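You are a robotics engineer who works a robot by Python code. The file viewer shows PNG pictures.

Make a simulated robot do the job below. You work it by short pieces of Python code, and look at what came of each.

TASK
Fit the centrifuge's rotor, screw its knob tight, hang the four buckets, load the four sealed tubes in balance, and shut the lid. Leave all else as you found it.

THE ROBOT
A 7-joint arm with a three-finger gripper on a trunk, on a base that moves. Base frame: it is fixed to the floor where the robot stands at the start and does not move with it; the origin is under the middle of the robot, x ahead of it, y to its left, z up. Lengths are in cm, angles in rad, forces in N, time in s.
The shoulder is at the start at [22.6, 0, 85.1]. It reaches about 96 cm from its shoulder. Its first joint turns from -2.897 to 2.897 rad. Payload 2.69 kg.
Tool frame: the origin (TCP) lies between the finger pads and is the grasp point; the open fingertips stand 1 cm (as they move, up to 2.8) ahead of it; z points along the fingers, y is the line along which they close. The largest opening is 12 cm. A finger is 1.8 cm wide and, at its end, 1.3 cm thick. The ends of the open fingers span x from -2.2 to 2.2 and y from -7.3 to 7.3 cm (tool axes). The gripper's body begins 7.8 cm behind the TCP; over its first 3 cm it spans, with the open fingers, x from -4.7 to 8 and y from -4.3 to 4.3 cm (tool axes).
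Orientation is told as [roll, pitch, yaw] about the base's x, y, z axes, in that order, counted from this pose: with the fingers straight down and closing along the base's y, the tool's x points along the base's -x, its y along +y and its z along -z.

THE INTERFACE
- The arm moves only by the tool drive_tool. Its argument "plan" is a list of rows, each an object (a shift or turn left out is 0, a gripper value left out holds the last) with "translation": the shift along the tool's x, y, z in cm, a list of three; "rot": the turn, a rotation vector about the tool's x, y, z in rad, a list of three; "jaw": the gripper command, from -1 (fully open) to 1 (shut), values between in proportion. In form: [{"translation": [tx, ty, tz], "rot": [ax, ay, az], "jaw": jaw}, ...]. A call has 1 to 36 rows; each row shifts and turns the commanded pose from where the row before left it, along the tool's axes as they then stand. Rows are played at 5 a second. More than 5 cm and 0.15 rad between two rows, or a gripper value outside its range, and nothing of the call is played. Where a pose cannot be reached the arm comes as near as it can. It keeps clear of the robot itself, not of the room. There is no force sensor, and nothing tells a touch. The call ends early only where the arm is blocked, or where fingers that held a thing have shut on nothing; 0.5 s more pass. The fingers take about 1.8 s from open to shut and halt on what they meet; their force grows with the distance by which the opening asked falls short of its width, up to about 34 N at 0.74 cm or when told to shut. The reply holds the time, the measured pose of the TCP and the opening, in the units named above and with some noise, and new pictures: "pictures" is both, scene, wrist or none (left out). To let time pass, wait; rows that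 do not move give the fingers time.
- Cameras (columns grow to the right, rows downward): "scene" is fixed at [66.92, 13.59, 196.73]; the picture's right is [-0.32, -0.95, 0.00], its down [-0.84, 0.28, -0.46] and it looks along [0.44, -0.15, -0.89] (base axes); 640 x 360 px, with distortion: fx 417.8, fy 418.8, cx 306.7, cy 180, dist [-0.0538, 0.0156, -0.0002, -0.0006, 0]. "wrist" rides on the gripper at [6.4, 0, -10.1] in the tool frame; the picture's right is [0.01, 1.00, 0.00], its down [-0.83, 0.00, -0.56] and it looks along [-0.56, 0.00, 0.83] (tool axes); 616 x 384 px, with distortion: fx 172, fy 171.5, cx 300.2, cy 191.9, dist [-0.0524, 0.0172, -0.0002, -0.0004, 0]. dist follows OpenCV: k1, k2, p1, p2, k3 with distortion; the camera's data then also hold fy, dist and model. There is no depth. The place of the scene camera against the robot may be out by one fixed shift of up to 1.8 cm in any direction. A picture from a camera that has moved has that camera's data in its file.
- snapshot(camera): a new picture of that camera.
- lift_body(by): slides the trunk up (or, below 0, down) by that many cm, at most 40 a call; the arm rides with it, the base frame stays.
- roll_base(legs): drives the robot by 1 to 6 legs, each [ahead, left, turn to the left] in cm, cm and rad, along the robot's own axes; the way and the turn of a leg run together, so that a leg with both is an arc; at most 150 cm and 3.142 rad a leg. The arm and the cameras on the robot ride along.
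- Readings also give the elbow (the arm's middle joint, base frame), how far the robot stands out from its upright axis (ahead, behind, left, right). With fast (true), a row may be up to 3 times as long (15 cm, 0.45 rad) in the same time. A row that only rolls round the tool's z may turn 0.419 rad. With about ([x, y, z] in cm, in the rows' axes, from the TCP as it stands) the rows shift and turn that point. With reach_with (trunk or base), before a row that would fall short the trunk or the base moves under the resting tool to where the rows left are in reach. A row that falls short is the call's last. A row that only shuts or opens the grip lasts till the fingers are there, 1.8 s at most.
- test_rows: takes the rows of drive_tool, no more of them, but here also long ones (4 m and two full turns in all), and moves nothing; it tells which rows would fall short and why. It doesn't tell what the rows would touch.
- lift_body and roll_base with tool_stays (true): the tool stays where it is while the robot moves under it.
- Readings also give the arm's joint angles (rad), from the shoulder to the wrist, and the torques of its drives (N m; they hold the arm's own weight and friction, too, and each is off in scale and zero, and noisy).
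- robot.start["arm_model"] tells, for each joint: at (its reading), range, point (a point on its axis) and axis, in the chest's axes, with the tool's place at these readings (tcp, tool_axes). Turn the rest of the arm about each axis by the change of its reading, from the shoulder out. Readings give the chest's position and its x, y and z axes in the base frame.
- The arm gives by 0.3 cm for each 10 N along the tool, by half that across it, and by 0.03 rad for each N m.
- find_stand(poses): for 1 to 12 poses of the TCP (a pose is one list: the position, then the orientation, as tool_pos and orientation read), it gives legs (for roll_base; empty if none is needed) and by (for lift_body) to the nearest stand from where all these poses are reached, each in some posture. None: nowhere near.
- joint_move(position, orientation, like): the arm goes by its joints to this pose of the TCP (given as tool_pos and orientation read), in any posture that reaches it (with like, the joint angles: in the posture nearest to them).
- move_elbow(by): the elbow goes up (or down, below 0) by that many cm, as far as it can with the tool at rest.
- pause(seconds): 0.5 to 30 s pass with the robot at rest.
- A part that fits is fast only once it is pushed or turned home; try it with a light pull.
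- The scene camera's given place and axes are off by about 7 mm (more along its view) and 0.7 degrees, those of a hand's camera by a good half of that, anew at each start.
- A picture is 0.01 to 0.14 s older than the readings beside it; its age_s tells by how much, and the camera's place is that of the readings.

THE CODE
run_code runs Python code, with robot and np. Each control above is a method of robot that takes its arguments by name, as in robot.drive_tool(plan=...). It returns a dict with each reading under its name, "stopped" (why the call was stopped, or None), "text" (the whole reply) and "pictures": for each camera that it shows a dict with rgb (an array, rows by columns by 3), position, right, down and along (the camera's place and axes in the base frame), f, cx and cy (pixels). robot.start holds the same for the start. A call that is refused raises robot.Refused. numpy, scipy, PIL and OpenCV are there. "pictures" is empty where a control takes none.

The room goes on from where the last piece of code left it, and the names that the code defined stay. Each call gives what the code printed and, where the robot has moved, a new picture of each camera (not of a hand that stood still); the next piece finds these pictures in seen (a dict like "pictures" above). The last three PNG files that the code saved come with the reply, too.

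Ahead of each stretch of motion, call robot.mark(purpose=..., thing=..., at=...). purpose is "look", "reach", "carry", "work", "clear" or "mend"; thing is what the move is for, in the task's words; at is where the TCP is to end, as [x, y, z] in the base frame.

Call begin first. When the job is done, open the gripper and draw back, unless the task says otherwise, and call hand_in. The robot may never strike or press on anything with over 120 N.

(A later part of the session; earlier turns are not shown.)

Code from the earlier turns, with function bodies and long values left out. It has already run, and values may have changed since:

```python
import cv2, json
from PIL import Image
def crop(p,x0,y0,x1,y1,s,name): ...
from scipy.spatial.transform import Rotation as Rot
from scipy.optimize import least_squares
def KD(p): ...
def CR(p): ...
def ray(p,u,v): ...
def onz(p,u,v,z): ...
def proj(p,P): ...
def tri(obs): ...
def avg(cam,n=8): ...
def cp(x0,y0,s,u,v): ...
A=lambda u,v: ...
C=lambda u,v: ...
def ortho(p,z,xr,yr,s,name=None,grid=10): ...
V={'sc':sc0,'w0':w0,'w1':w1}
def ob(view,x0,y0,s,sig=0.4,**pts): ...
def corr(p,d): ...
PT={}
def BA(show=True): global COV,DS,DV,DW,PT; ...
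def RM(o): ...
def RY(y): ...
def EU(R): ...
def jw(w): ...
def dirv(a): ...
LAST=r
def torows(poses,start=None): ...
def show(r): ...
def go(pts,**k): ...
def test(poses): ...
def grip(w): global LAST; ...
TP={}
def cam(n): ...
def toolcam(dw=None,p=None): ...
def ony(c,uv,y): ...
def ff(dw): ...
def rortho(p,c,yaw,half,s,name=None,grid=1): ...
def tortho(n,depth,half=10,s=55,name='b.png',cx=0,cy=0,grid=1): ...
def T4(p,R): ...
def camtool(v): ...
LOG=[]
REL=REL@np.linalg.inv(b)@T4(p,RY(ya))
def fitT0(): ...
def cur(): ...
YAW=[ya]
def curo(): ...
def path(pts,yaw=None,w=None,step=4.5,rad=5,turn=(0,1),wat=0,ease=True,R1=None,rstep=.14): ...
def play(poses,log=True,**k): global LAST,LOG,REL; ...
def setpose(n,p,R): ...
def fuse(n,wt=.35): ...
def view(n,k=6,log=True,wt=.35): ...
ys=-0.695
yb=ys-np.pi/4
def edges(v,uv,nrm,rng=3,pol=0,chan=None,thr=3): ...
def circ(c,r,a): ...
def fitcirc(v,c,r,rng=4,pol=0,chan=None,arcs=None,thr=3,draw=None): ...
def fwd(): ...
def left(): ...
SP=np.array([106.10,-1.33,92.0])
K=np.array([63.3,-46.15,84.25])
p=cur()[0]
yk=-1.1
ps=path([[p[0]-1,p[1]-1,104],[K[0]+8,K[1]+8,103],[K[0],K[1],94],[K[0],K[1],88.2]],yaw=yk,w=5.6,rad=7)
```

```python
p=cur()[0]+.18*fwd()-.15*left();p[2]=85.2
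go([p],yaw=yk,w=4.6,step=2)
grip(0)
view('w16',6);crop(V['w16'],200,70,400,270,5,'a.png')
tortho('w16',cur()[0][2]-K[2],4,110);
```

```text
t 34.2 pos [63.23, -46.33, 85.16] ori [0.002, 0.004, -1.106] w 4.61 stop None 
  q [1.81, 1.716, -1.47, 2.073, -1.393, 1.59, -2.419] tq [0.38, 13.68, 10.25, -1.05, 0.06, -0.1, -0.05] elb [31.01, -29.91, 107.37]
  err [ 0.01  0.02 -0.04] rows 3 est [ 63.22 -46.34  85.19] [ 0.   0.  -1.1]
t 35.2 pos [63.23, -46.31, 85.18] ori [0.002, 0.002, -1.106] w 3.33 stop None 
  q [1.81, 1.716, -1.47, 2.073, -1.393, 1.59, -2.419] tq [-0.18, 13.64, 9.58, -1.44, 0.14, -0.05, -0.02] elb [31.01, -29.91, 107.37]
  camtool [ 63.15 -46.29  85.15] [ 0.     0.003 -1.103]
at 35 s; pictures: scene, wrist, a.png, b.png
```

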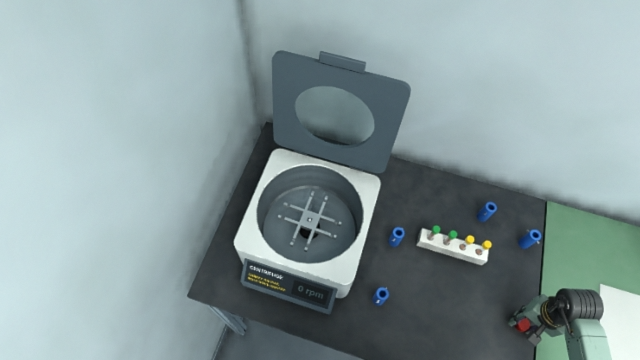

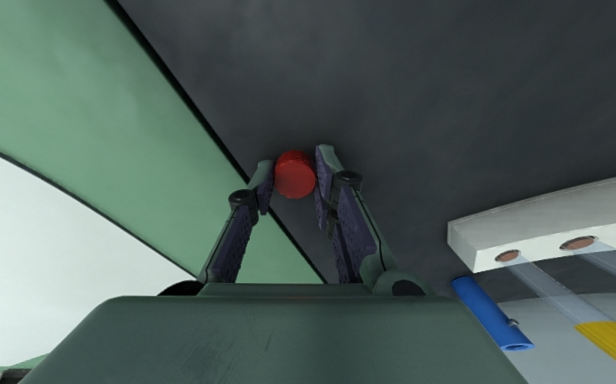

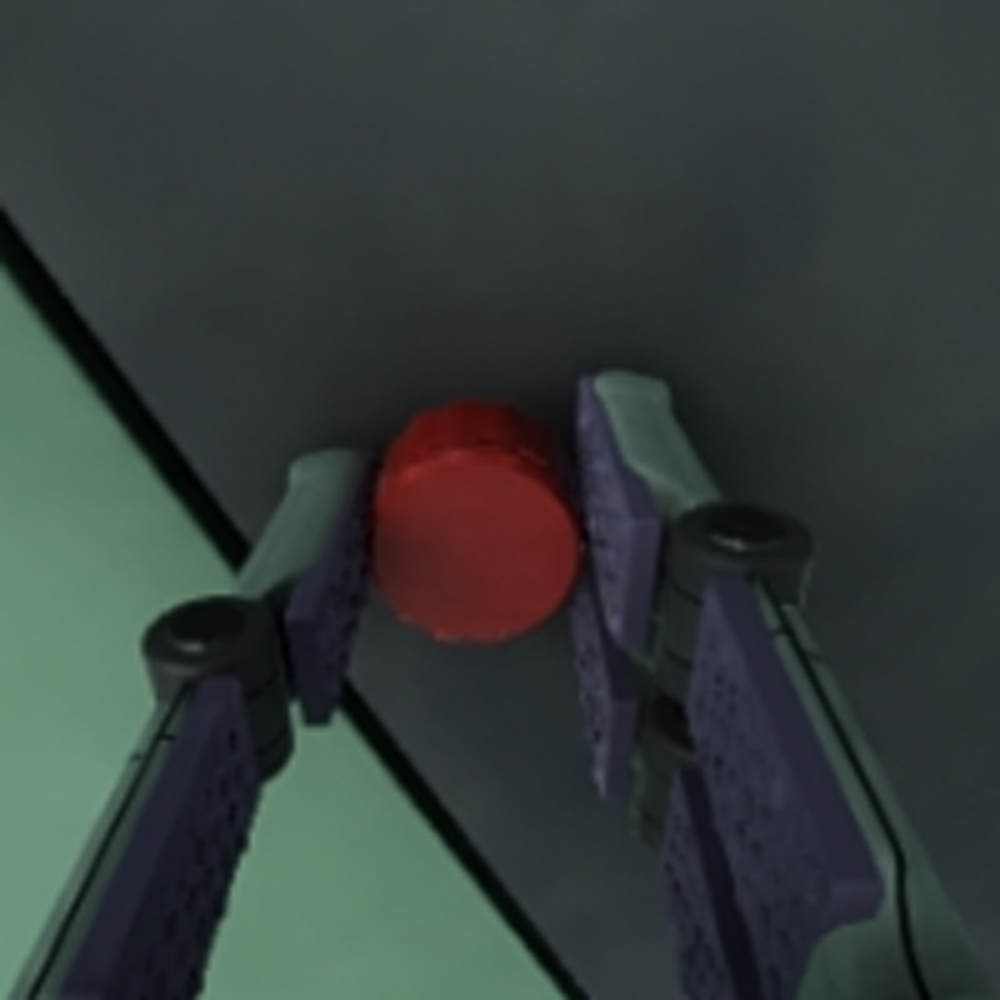

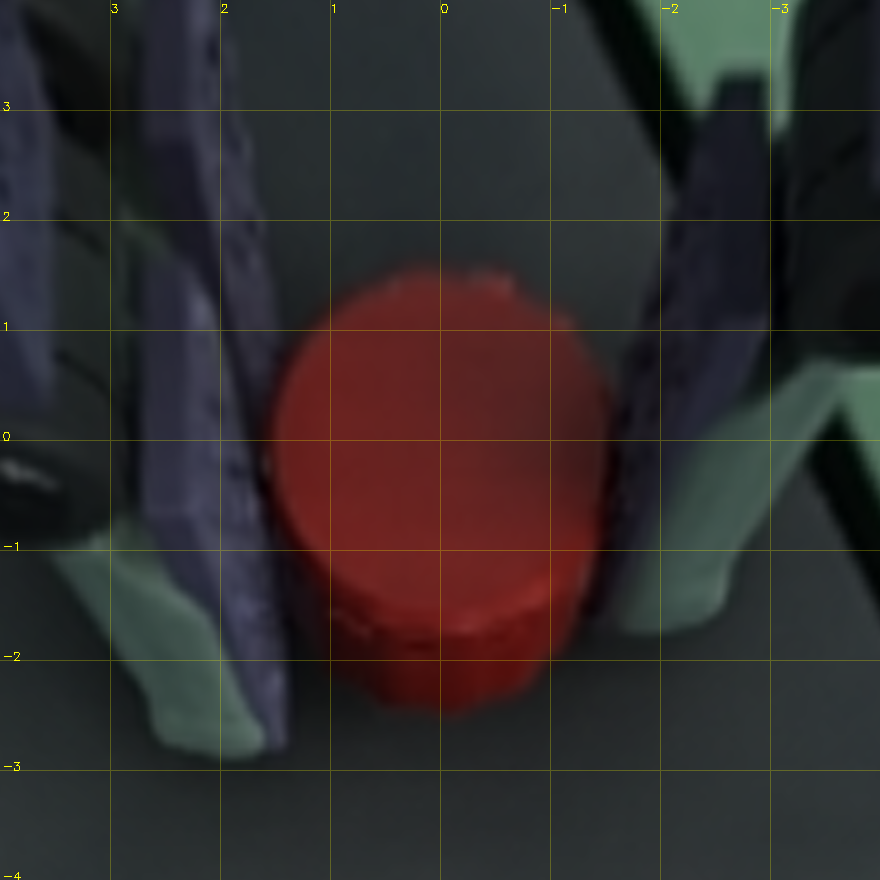

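```python
def rotor_pts(rmax=6.1):
    P=[];N=[]
    for k in range(4):
        Q=Rot.from_euler('z',k*np.pi/2).as_matrix()
        for x in np.arange(2.8,rmax,.25):
            for y,n in((2.35,1),(1.65,-1),(-1.65,1),(-2.35,-1)): P.append(Q@[x,y,0]);N.append(Q@[0,n,0])
        for x in(7.8,8.05):
            for y,n in((2.35,1),(1.65,-1),(-1.65,1),(-2.35,-1)): P.append(Q@[x,y,0]);N.append(Q@[0,n,0])
        for y in(-2.15,-2,-1.85,1.85,2,2.15): P.append(Q@[8.3,y,0]);N.append(Q@[1,0,0])
    return np.array(P),np.array(N)
def fitrotor(v,c,yaw,freez=True,name=None,rngs=(3,2,1.2)):
    P,N=rotor_pts();x=np.r_[c,yaw,0.]
    def W(x,P): return P@Rot.from_euler('z',x[3]).as_matrix().T+x[:3]
    for rg in rngs:
        uv=proj(v,W(x,P));n=proj(v,W(x,P+.01*N))-uv;tg=proj(v,W(x,P+.01*np.cross(N,[0,0,1])))-uv
        m=np.c_[tg[:,1],-tg[:,0]];m/=np.linalg.norm(m,axis=1)[:,None];m*=np.sign((m*n).sum(1))[:,None]
        e,ok=edges(v,uv,m,rg,-1,thr=14)
        f=lambda y:np.r_[((proj(v,W(y,P[ok]))-e[ok])*m[ok]).sum(1)+y[4],(y[2]-c[2])*(0.01 if freez else 300)]
        s=least_squares(f,x,loss='soft_l1' if not freez else 'cauchy',f_scale=.3);x=s.x
    print('  rotor',x.round(3),'n',ok.sum(),'inl',(abs(s.fun)<.4).sum())
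    if name:
        im=cv2.resize(v['rgb'],None,fx=4,fy=4,interpolation=cv2.INTER_CUBIC)
        for q in proj(v,W(x,P[ok])): cv2.circle(im,tuple(int(t) for t in((q+.5)*4)),1,(255,0,0),-1)
        Image.fromarray(im[:1200,400:2000]).save(name)
    return x[:3],x[3]
for n in('w11','w13','w14'): fitrotor(cam(n),SP if n!='w11' else SP+[0,0,1.55],-.69)
robot.mark(purpose='carry',thing='knob',at=[106.1,-1.33,95.8])
p=cur()[0];y0=0.55
ps=path([[p[0],p[1],93],[p[0]+8,p[1]+8,103],[SP[0]-1,SP[1]-1,104],[SP[0],SP[1],97.6]],yaw=y0,rad=6,step=4,turn=(.3,.95))
test(ps);play(ps)
view('w17',8);c17,yy=fitrotor(cam('w17'),SP,-.69,name='a.png');print(TP['w17'][0]);tortho('w17',.94,4,110);
```

```text
rotor [106.078  -1.2    93.449  -0.695   0.197] n 266 inl 251
  rotor [106.112  -1.38   91.842  -0.693   0.193] n 266 inl 251
  rotor [106.102  -1.317  91.988  -0.69    0.185] n 278 inl 278
every row is in reach
t 40.0 pos [106.16, -1.49, 97.7] ori [0.0, -0.001, 0.548] w 3.33 stop None 
  q [0.175, 1.89, -1.353, 1.682, -1.223, 1.74, -2.77] tq [-0.09, 15.59, 9.68, -2.65, 0.21, -0.05, -0.04] elb [82.34, -27.44, 113.97]
  err [ 0.06 -0.16  0.1 ] rows 22 est [106.11  -1.34  97.61] [ 0.   -0.    0.55]
  camtool [106.2   -1.43  97.82] [-0.001  0.001  0.55 ]
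  rotor [106.198  -1.355  91.873  -0.688   0.129] n 191 inl 187
[106.13794968  -1.3885081   97.66713989]
at 40 s; pictures: scene, wrist, a.png, b.png
```

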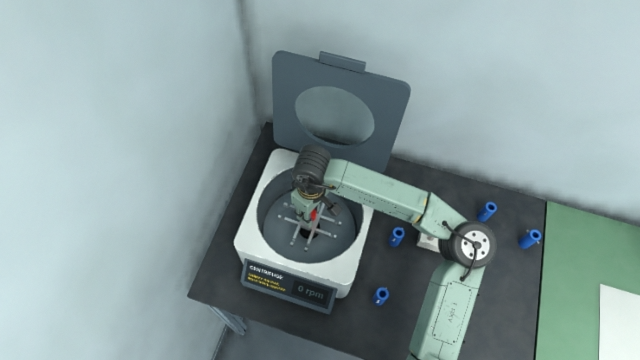

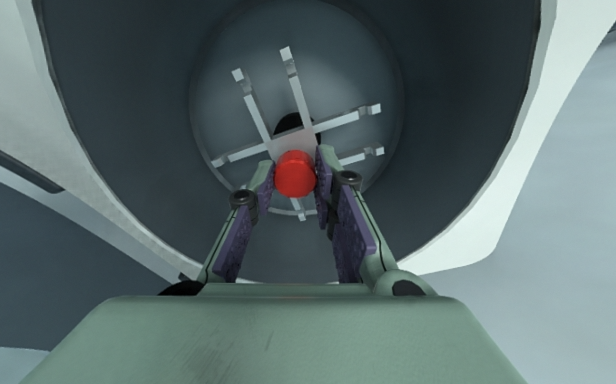

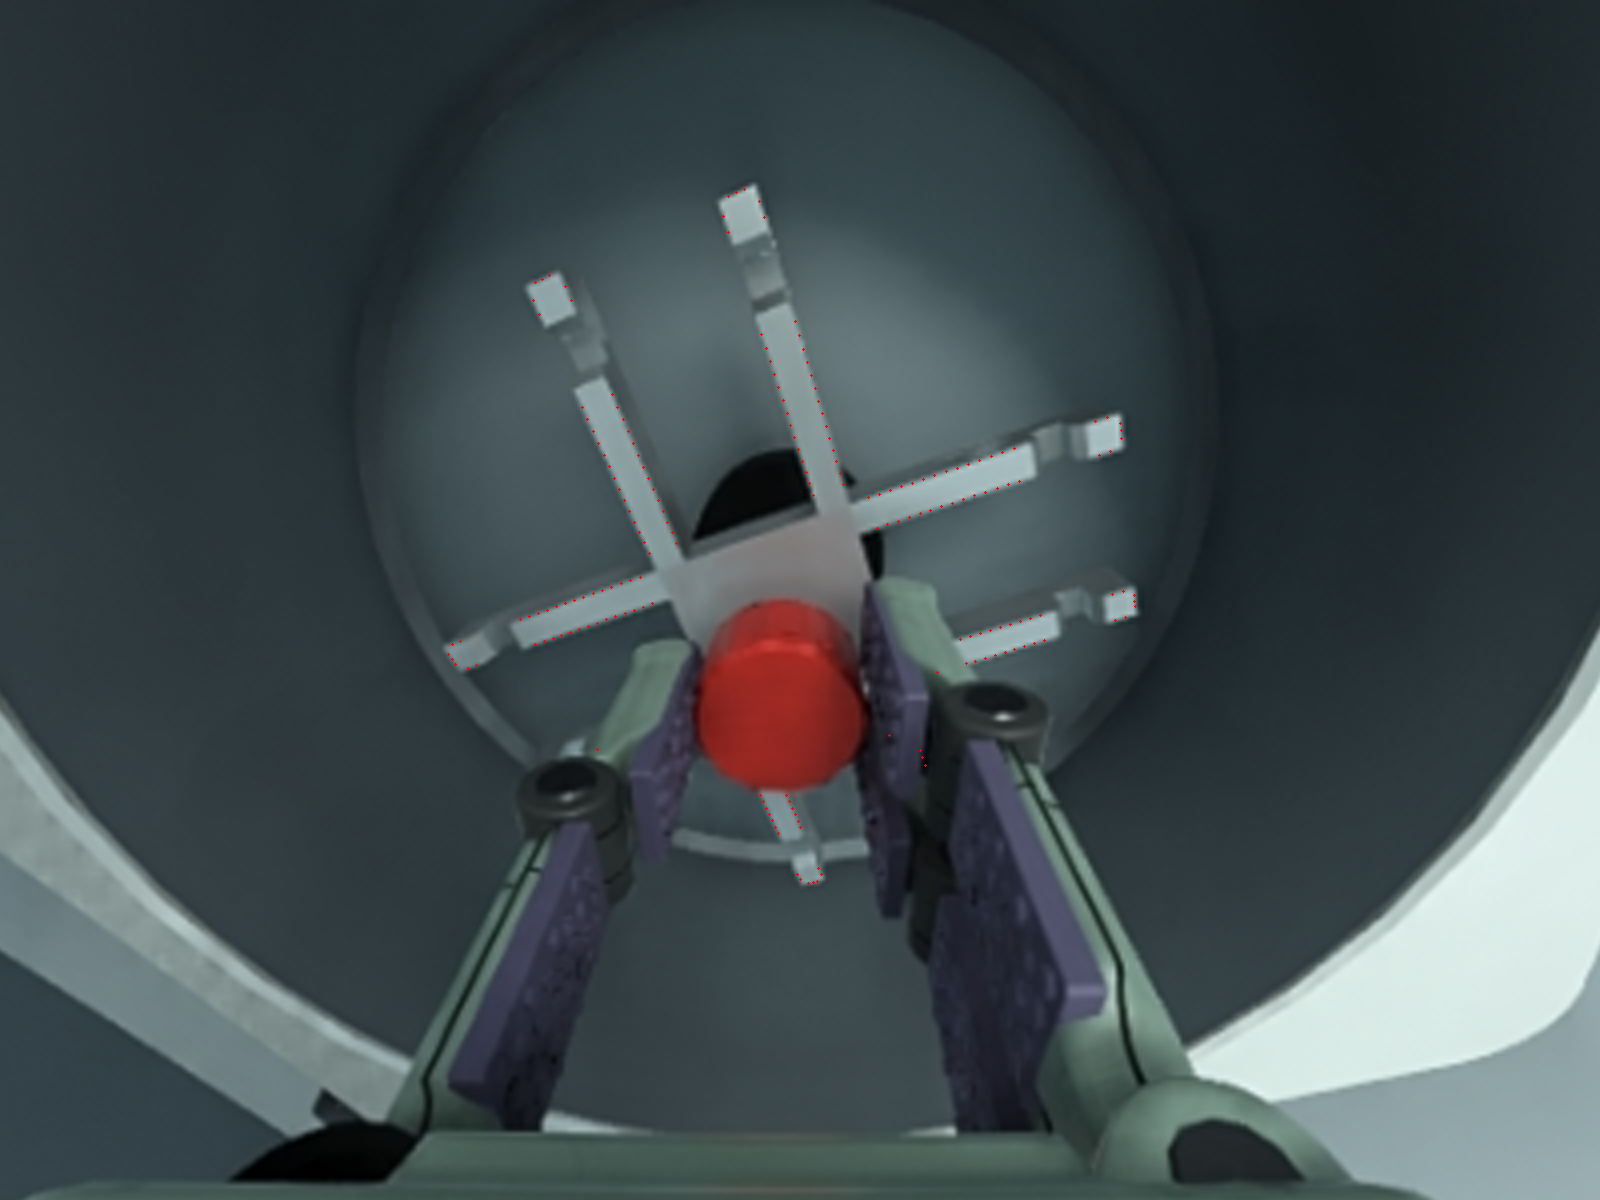

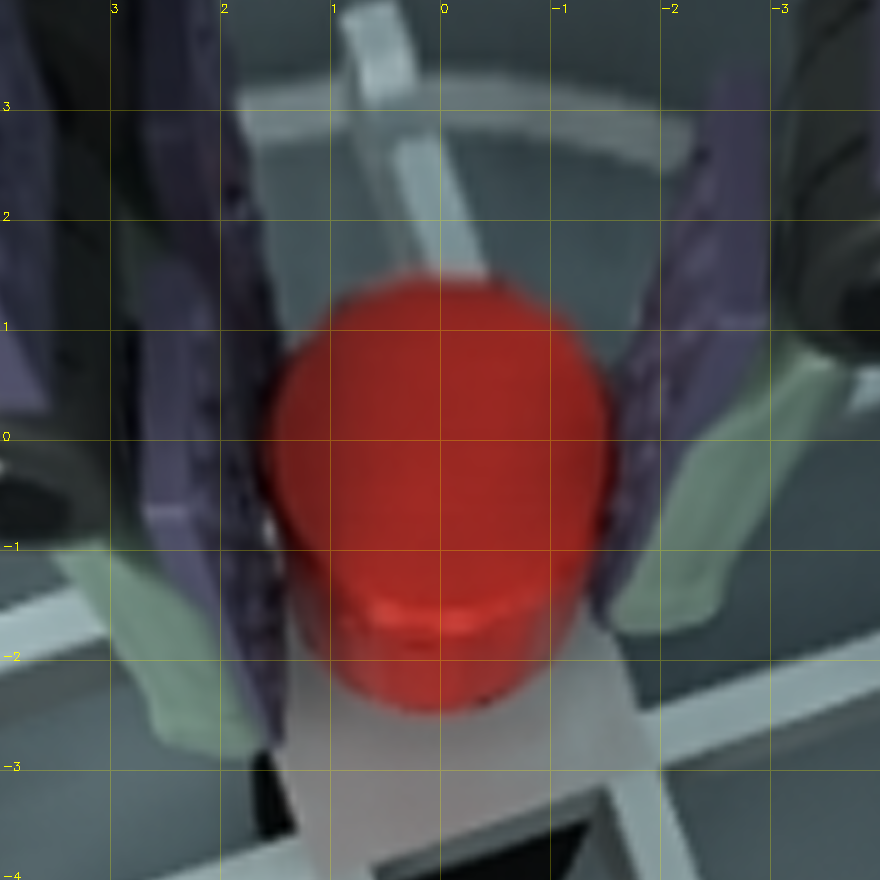

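```python
def relrot(n,yaw=-.69,**k):
    c,y=fitrotor(cam(n),SP,yaw,**k);p,R,_=TP[n];d=R.T@(c-p);print('  rotor in tool',d.round(2),'yaw',round(y,3));return d,y
p=cur()[0]+[.02,.01,0];z0=p[2]
go([[p[0],p[1],z0-1.85]],yaw=y0,step=.6)
view('w18',6,log=False,wt=.8);relrot('w18');tortho('w18',.94,4,110);
```

```text
t 41.1 pos [106.26, -1.46, 95.82] ori [0.002, 0.001, 0.546] w 3.33 stop None 
  q [0.18, 1.866, -1.377, 1.709, -1.248, 1.716, -2.761] tq [-1.14, 15.4, 9.98, -3.26, -0.11, -0.55, -0.02] elb [82.2, -27.68, 113.21]
  err [ 0.12 -0.12  0.05] rows 4 est [106.15  -1.35  95.77] [ 0.   -0.    0.55]
  camtool [106.17  -1.46  95.94] [-0.     0.003  0.548]
  rotor [106.291  -1.404  91.993  -0.689   0.142] n 208 inl 204
  rotor in tool [-0.1  -0.02  3.87] yaw -0.689
at 41 s; pictures: scene, wrist, b.png
```

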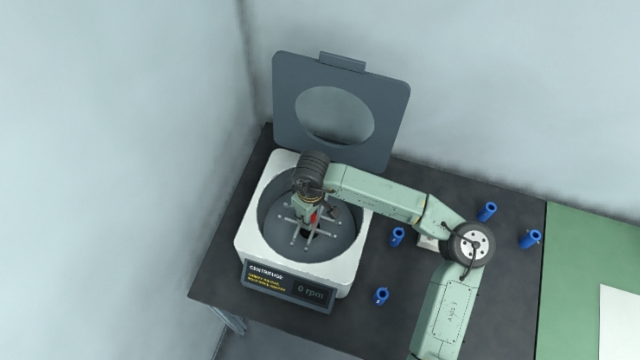

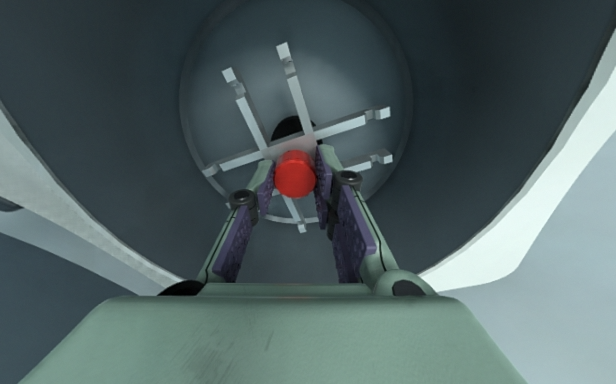

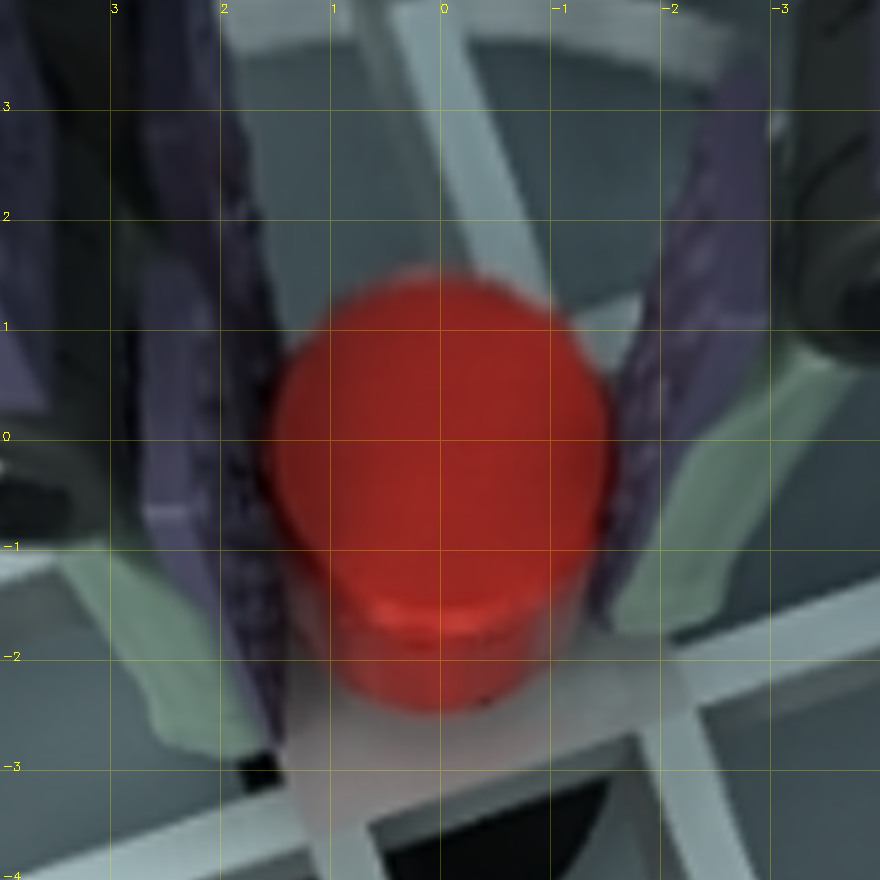

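```python
p=cur()[0]
go([[p[0],p[1],p[2]-.55]],yaw=y0,step=.3)
view('w19',6,log=False,wt=.8);relrot('w19');tortho('w19',.94,4,110);
```

```text
t 41.8 pos [106.26, -1.46, 95.82] ori [0.0, -0.001, 0.546] w 3.33 stop None 
  q [0.18, 1.864, -1.377, 1.709, -1.25, 1.714, -2.761] tq [-0.68, 11.18, 5.3, -0.55, 0.27, -0.37, 0.02] elb [82.2, -27.68, 113.21]
  err [ 0.11 -0.11  0.6 ] rows 2 est [106.16  -1.36  95.23] [ 0.   -0.    0.55]
  camtool [106.17  -1.46  95.93] [-0.001  0.001  0.549]
  rotor [106.299  -1.409  91.886  -0.689   0.145] n 208 inl 204
  rotor in tool [-0.1  -0.02  3.86] yaw -0.689
at 42 s; pictures: scene, wrist, b.png
```

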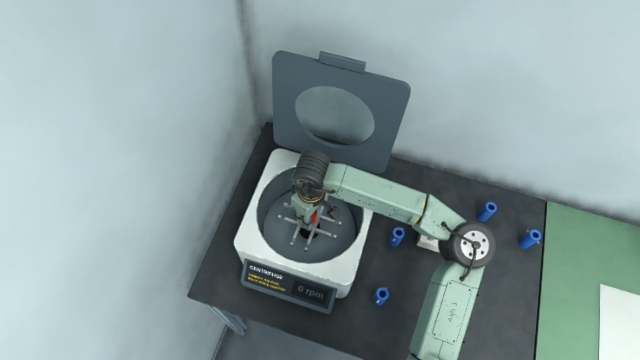

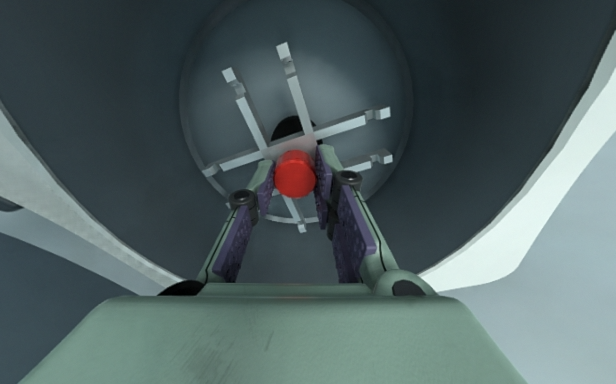

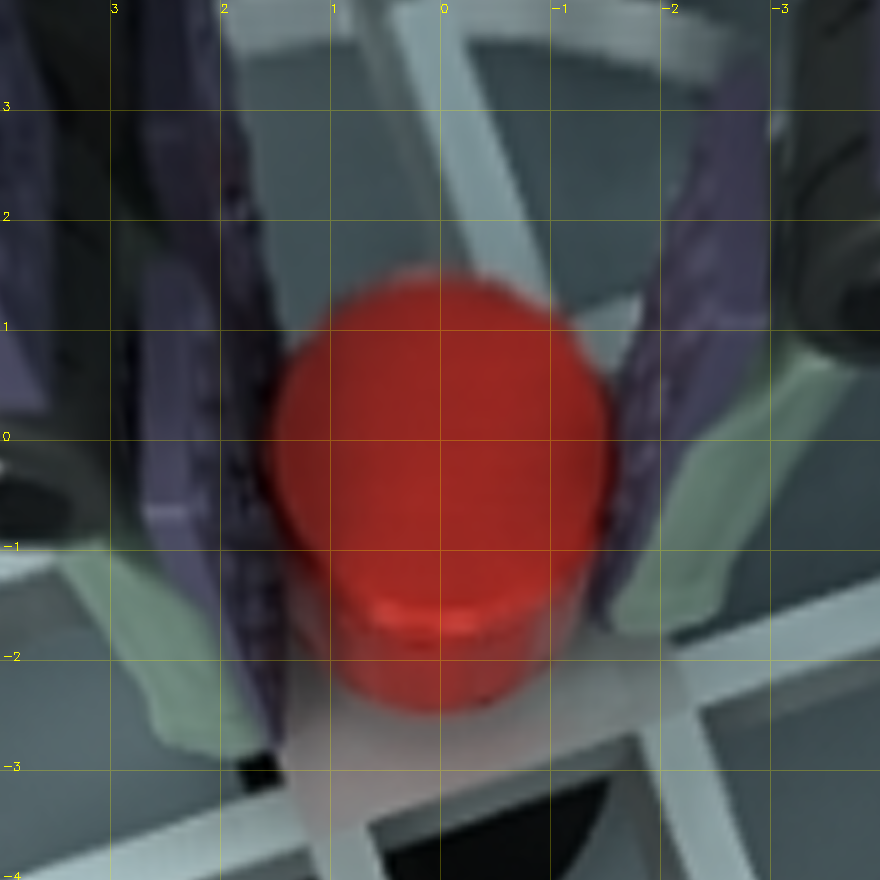

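```python
robot.mark(purpose='work',thing='knob',at=[106.15,-1.35,95.3])
def spin(a,dz=0,rs=.3):
    p=cur()[0];y=curo()[2];n=int(np.ceil(abs(a)/rs))
    global LAST,REL,LOG
    rows=[{'rot':[0,0,float(a/n)]} for _ in range(n)]
    LAST=robot.drive_tool(plan=rows);show(LAST)
    if LAST['stopped']:
        REL=np.eye(4);LOG=[(REL,np.array(LAST['tool_pos']),RM(LAST['orientation']))]
    else: REL=REL@T4([0,0,0],Rot.from_rotvec([0,0,a]).as_matrix())
    YAW[0]=y-a
spin(2.4)
view('w20',6,log=False,wt=1);relrot('w20',name='a.png');
```

```text
t 43.9 pos [106.18, -1.34, 95.81] ori [0.003, 0.001, -1.846] w 3.33 stop None 
  q [0.192, 1.941, -1.44, 1.709, -1.185, 1.639, -0.396] tq [0.2, 12.35, 5.88, -2.09, 0.1, 0.47, 0.03] elb [81.33, -27.18, 115.34]
  camtool [106.04  -1.25  95.73] [-0.001  0.001 -1.843]
  rotor [106.08   -1.38   91.95   -0.691   0.189] n 207 inl 192
  rotor in tool [-0.09 -0.01  3.82] yaw -0.691
at 44 s; pictures: scene, wrist, a.png
```

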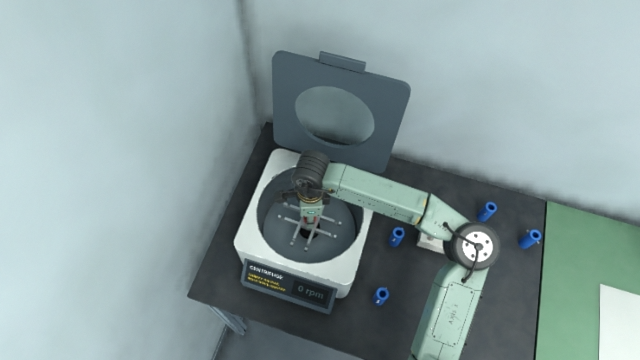

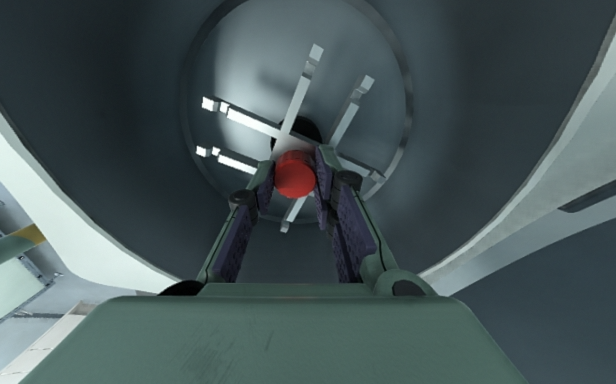

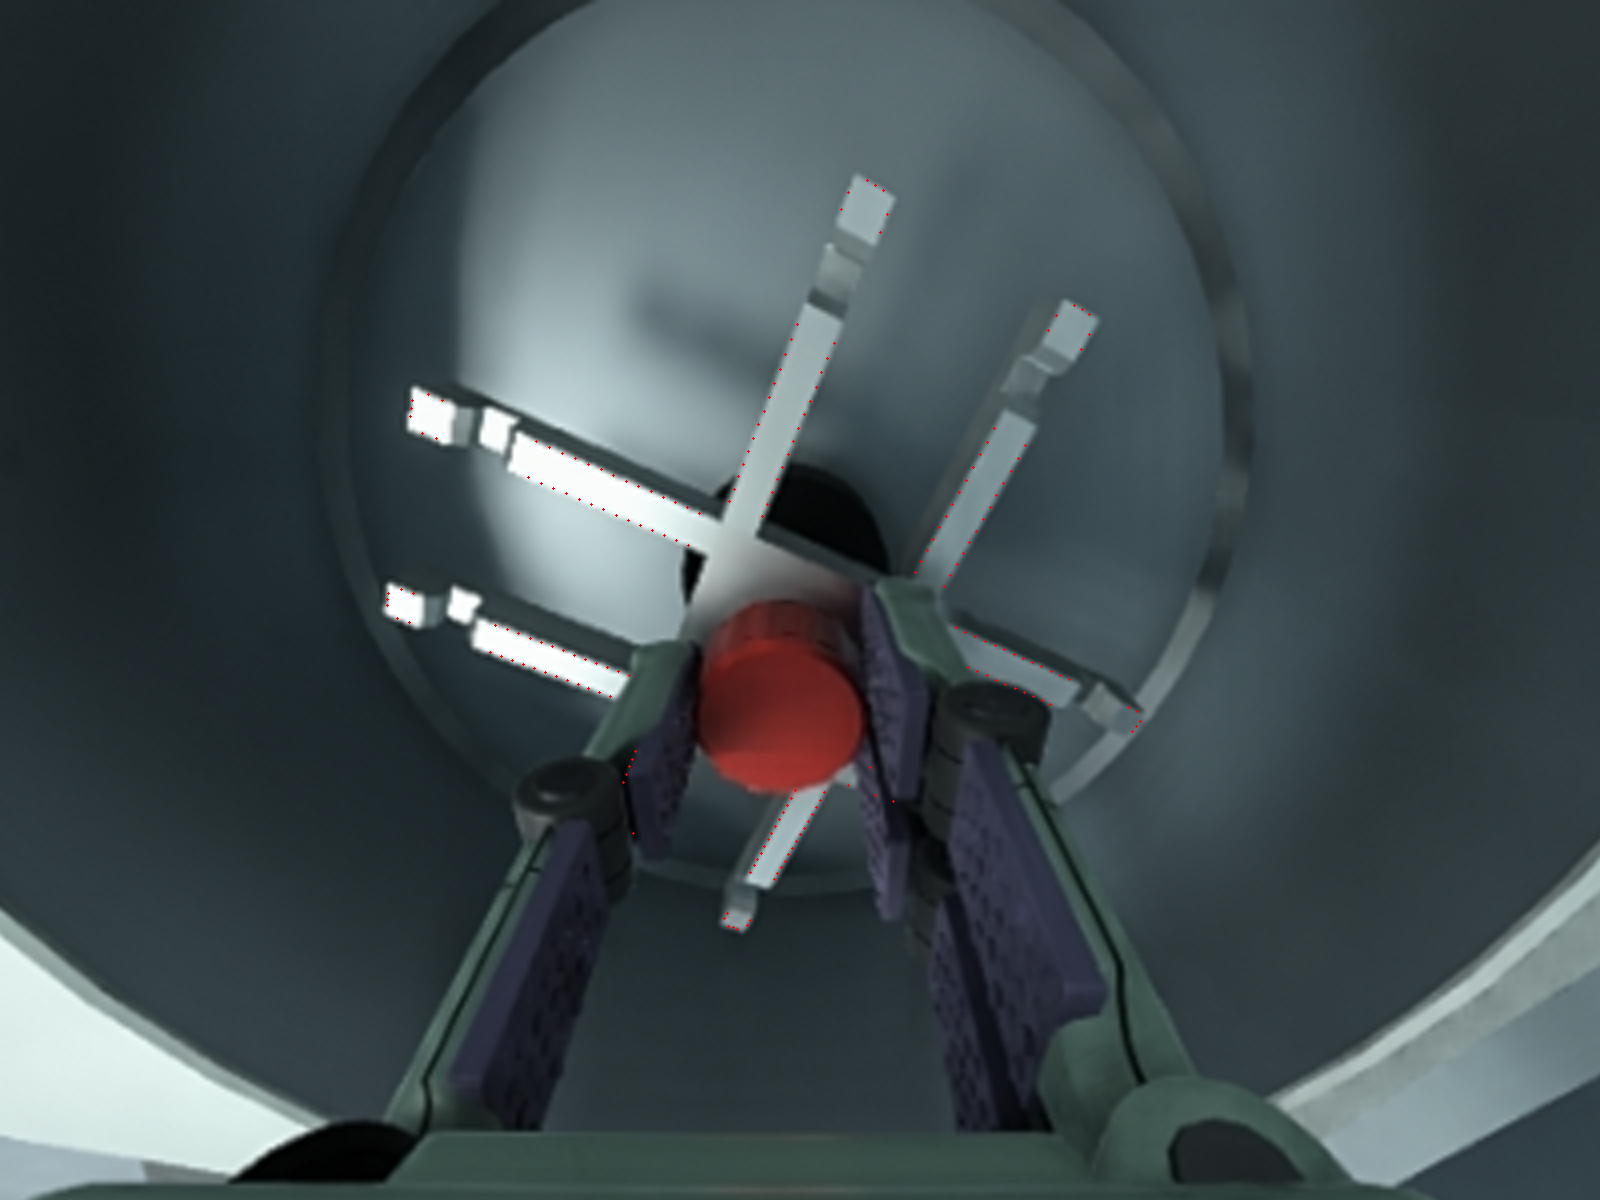

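```python
spin(1.8)
view('w21',6,log=False,wt=1);d,y=relrot('w21')
if abs(LAST['joint torques'][6])<.2 and not LAST['stopped'] and abs(y+.69)<.03:
    spin(1.4)
    view('w22',6,log=False,wt=1);d,y=relrot('w22',name='a.png')
```

```text
t 45.5 pos [106.27, -1.4, 95.76] ori [0.001, 0.004, 2.635] w 3.33 stop None 
  q [0.188, 1.918, -1.422, 1.71, -1.208, 1.66, 1.415] tq [0.32, 12.9, 6.35, -1.17, 0.09, 0.03, 0.06] elb [81.82, -27.54, 114.78]
  camtool [106.11  -1.24  95.8 ] [-0.     0.003  2.639]
  rotor [106.123  -1.268  91.98   -0.689   0.255] n 224 inl 219
  rotor in tool [-0.1  -0.02  3.8 ] yaw -0.689
t 46.8 pos [106.22, -1.43, 95.73] ori [-0.002, 0.005, 1.233] w 3.33 stop None 
  q [0.194, 1.962, -1.459, 1.709, -1.169, 1.623, 2.8] tq [0.13, 13.23, 6.73, -2.02, 0.07, -0.32, 0.03] elb [81.59, -27.09, 116.0]
  camtool [106.15  -1.32  95.72] [-0.002  0.006  1.235]
  rotor [106.234  -1.313  91.98   -0.69    0.159] n 211 inl 202
  rotor in tool [-0.09 -0.02  3.75] yaw -0.69
at 47 s; pictures: scene, wrist, a.png
```

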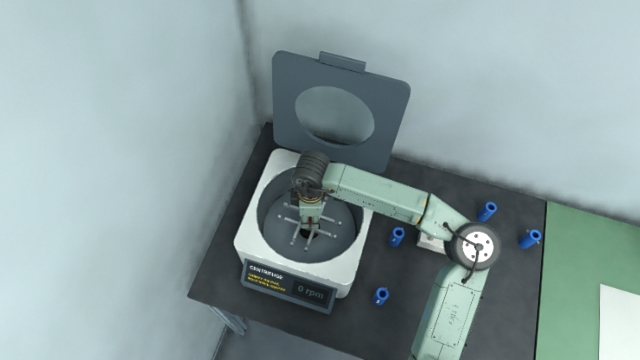

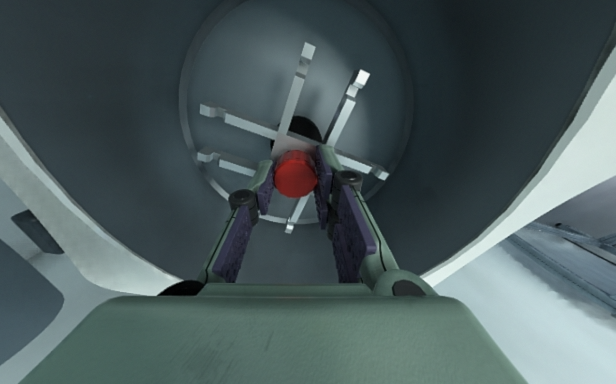

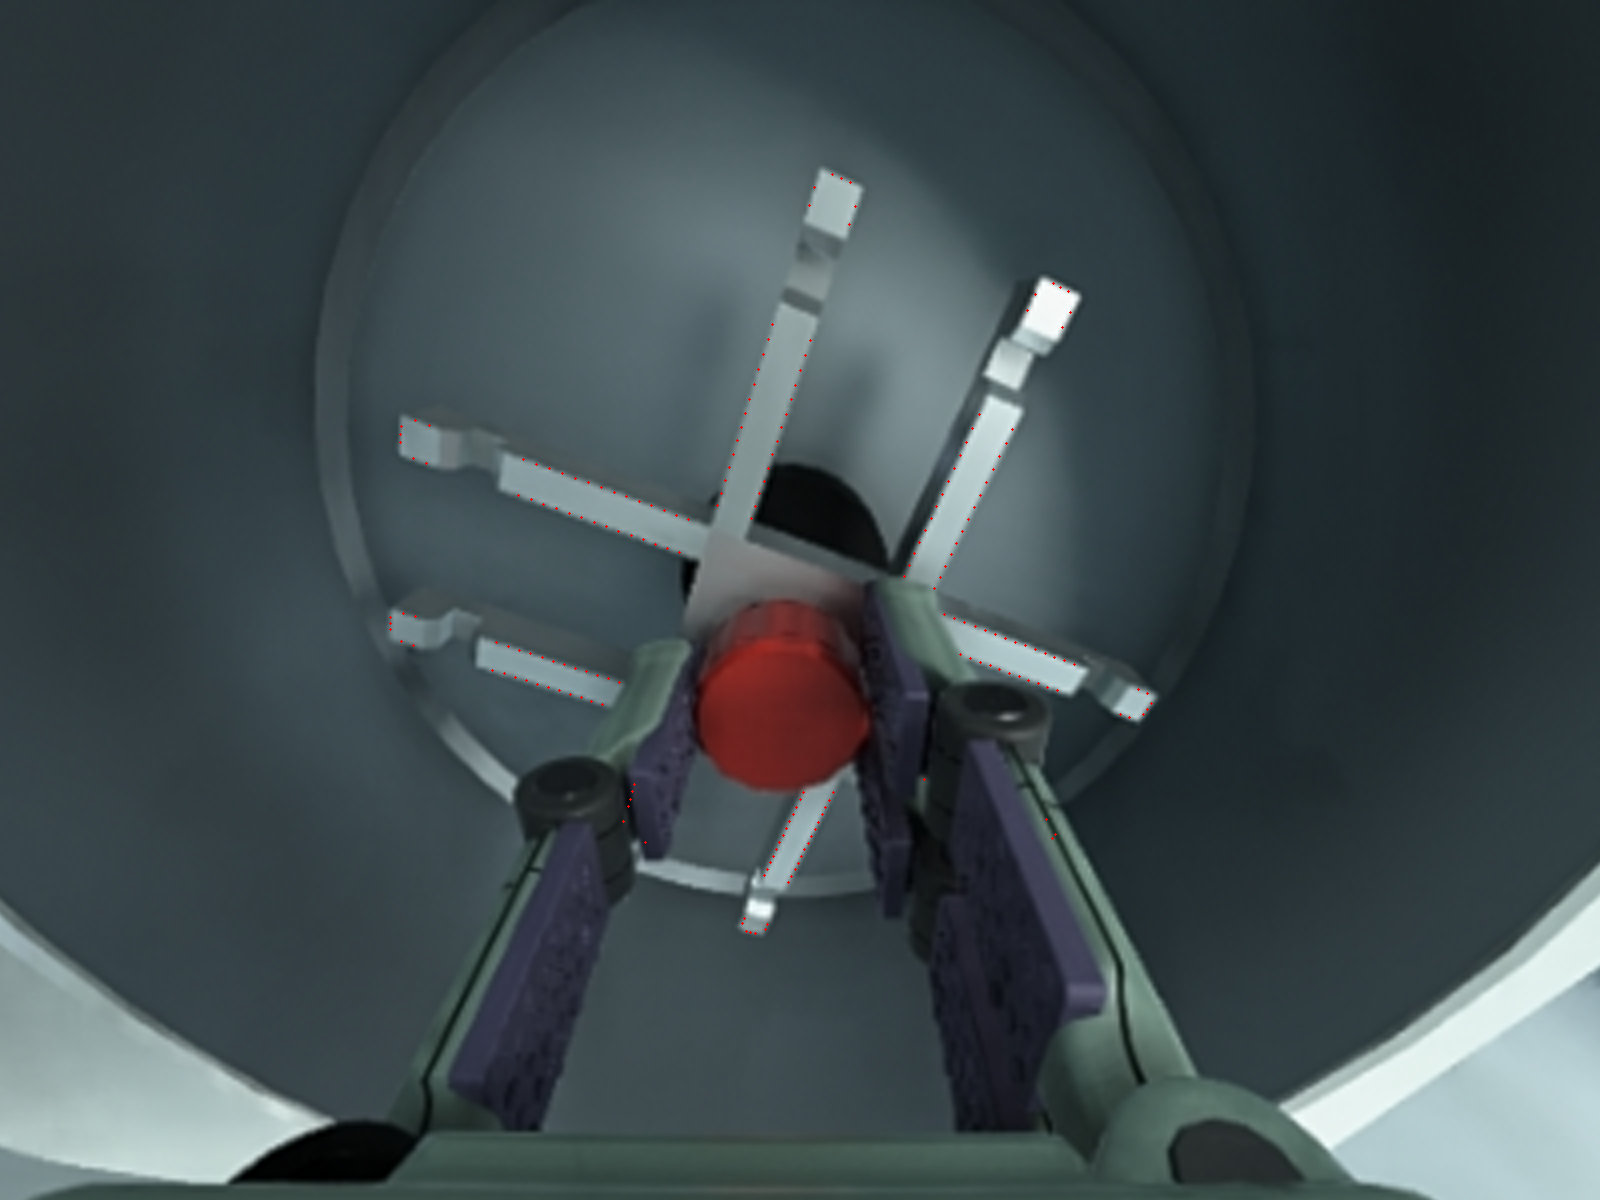

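```python
def rewind():
    grip(4.4);spin(-(LAST['joint angles'][6]+2.78),rs=.41);grip(0)
def screw(tag):
    for i,a in enumerate((1.85,1.85,1.85)):
        spin(a,rs=.31)
        n=f'{tag}{i}';view(n,4,log=False,wt=1);d,y=relrot(n)
        if abs(LAST['joint torques'][6])>.2 or LAST['stopped'] or abs(y+.69)>.03: break
    crop(V[n],200,70,400,270,5,'a.png')
rewind();view('k0',4,log=False,wt=1);relrot('k0');screw('k1')
```

```text
t 47.6 pos [106.13, -1.38, 95.31] ori [-0.002, 0.005, 1.233] w 4.39 stop None 
  q [0.195, 1.958, -1.464, 1.714, -1.173, 1.618, 2.803] tq [0.05, 15.49, 9.72, -3.02, 0.07, -0.09, 0.02] elb [81.33, -27.55, 116.15]
t 50.9 pos [106.11, -1.35, 95.33] ori [0.001, 0.003, 0.539] w 4.39 stop None 
  q [0.164, 1.789, -1.325, 1.716, -1.314, 1.778, -2.728] tq [-0.48, 15.38, 9.87, -2.08, 0.18, 0.04, 0.03] elb [83.12, -27.76, 110.45]
t 51.8 pos [106.15, -1.38, 95.28] ori [-0.002, 0.001, 0.534] w 3.28 stop None 
  q [0.164, 1.789, -1.325, 1.716, -1.316, 1.777, -2.726] tq [-0.53, 16.19, 9.55, -0.95, 0.44, -0.1, 0.0] elb [83.12, -27.76, 110.45]
  camtool [106.    -1.41  95.3 ] [-0.002  0.003  0.535]
  rotor [106.117  -1.356  91.976  -0.69    0.125] n 207 inl 200
  rotor in tool [-0.06  0.02  3.31] yaw -0.69
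t 53.5 pos [106.11, -1.33, 95.28] ori [-0.002, 0.0, -1.319] w 3.28 stop None 
  q [0.192, 1.923, -1.436, 1.717, -1.201, 1.646, -0.913] tq [-0.57, 15.04, 9.69, -3.03, 0.19, -0.22, 0.04] elb [81.68, -27.61, 115.02]
  camtool [106.11  -1.27  95.18] [-0.004  0.001 -1.317]
  rotor [106.143  -1.356  91.949  -0.689   0.178] n 224 inl 220
  rotor in tool [-0.06  0.03  3.28] yaw -0.689
t 55.8 pos [106.14, -1.35, 95.22] ori [-0.001, -0.002, 3.114] w 3.28 stop None 
  q [0.195, 1.95, -1.461, 1.717, -1.18, 1.616, 0.927] tq [0.3, 17.16, 11.68, -4.36, -0.01, 0.1, -0.07] elb [81.34, -27.28, 115.46]
  camtool [106.2   -1.18  95.29] [-0.002  0.001  3.117]
  rotor [106.106  -1.283  91.993  -0.69    0.231] n 202 inl 187
  rotor in tool [-0.06  0.02  3.26] yaw -0.69
t 57.5 pos [106.29, -1.43, 95.18] ori [0.0, 0.003, 1.266] w 3.28 stop None 
  q [0.199, 1.986, -1.492, 1.717, -1.148, 1.585, 2.759] tq [-0.49, 16.31, 11.72, -4.66, 0.02, -0.25, -0.07] elb [81.07, -27.28, 116.75]
  camtool [106.31  -1.32  95.18] [-0.002  0.004  1.267]
  rotor [106.295  -1.32   91.971  -0.69    0.16 ] n 209 inl 202
  rotor in tool [-0.06  0.02  3.21] yaw -0.69
at 57 s; pictures: scene, wrist, a.png
```

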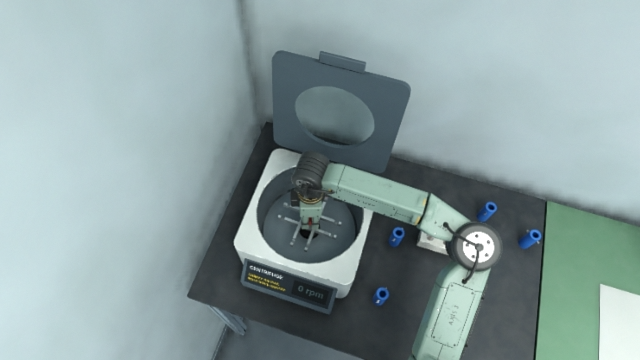

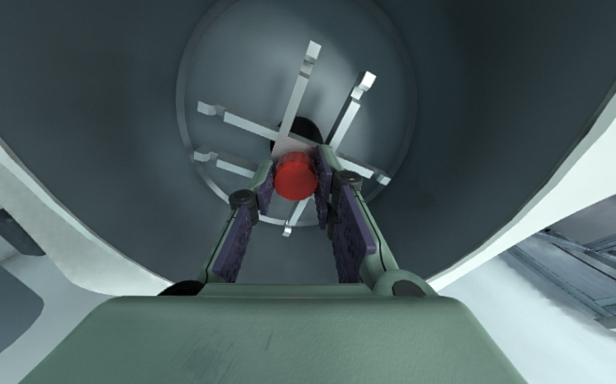

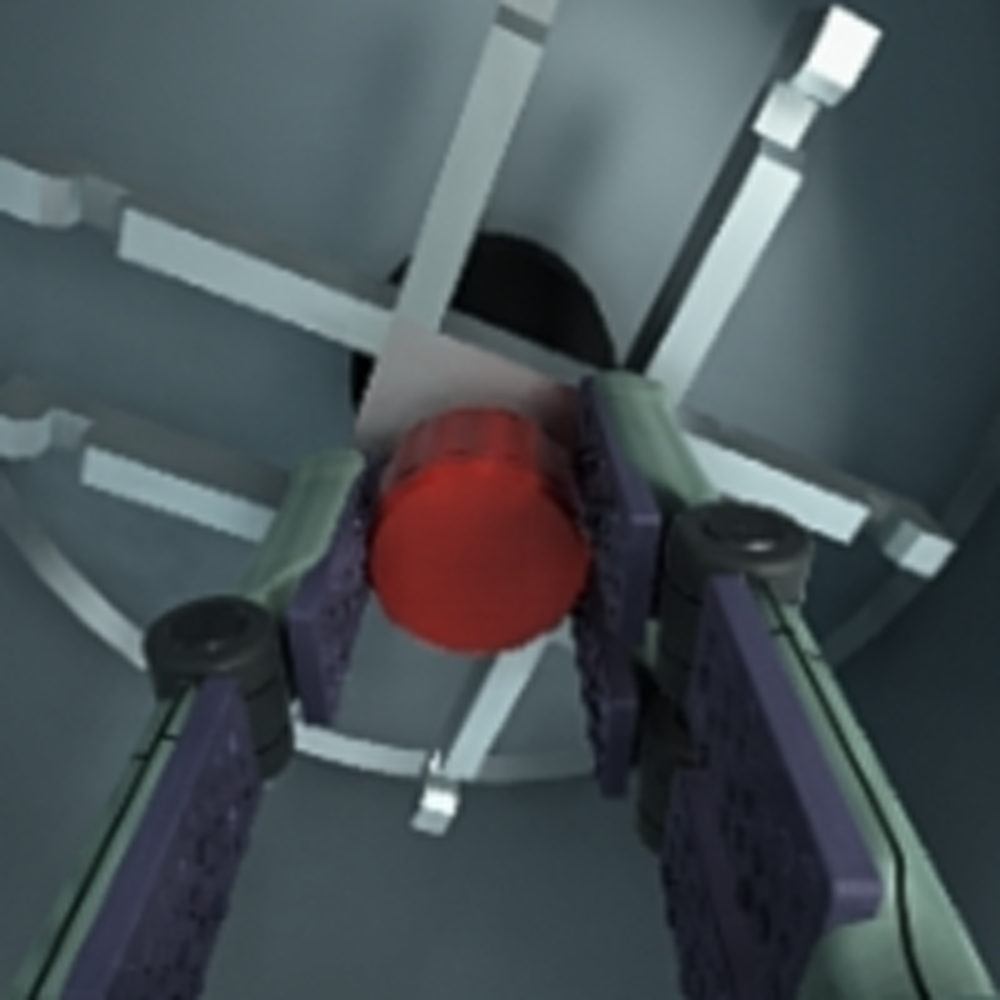

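```python
rewind();screw('k2')
```

```text
t 58.7 pos [106.28, -1.42, 95.18] ori [0.0, 0.003, 1.266] w 4.41 stop None 
  q [0.197, 1.986, -1.491, 1.714, -1.148, 1.587, 2.758] tq [-0.1, 14.73, 9.6, -3.1, 0.03, -0.1, 0.0] elb [80.99, -27.23, 117.02]
t 62.0 pos [106.22, -1.34, 95.3] ori [0.002, 0.001, 0.52] w 4.41 stop None 
  q [0.157, 1.761, -1.304, 1.716, -1.335, 1.803, -2.705] tq [-0.07, 16.38, 9.45, -1.74, 0.23, 0.05, -0.02] elb [83.39, -28.0, 109.36]
t 62.9 pos [106.24, -1.38, 95.28] ori [0.002, 0.001, 0.52] w 3.28 stop None 
  q [0.157, 1.763, -1.304, 1.716, -1.335, 1.803, -2.705] tq [-0.7, 16.16, 10.1, -0.85, 0.5, -0.2, -0.05] elb [83.39, -28.0, 109.36]
t 64.7 pos [106.16, -1.25, 95.11] ori [0.002, 0.002, -1.335] w 3.28 stop None 
  q [0.197, 1.953, -1.464, 1.721, -1.175, 1.611, -0.909] tq [0.02, 15.45, 9.39, -3.15, 0.11, -0.07, 0.02] elb [81.45, -27.58, 115.75]
  camtool [106.04  -1.35  95.17] [ 0.001  0.002 -1.334]
  rotor [106.123  -1.347  91.957  -0.691   0.185] n 227 inl 222
  rotor in tool [-0.06  0.01  3.18] yaw -0.691
t 66.8 pos [106.2, -1.23, 95.08] ori [-0.001, 0.0, 3.098] w 3.28 stop None 
  q [0.192, 1.93, -1.445, 1.719, -1.197, 1.634, 0.949] tq [0.14, 17.3, 11.82, -4.16, -0.06, 0.06, -0.07] elb [81.45, -27.3, 115.33]
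  camtool [106.29  -1.17  95.03] [0.001 0.001 3.099]
  rotor [106.191  -1.198  91.9    -0.69    0.231] n 199 inl 188
  rotor in tool [-0.05  0.    3.16] yaw -0.69
t 68.4 pos [106.22, -1.26, 95.06] ori [0.001, 0.001, 1.252] w 3.28 stop None 
  q [0.197, 1.97, -1.48, 1.717, -1.162, 1.599, 2.78] tq [0.04, 18.06, 12.98, -5.09, -0.25, -0.42, 0.07] elb [81.0, -26.99, 116.36]
  camtool [106.12  -1.36  95.07] [0.001 0.002 1.252]
  rotor [106.178  -1.26   91.949  -0.69    0.154] n 214 inl 203
  rotor in tool [-0.06  0.    3.11] yaw -0.69
at 68 s; pictures: scene, wrist, a.png
```

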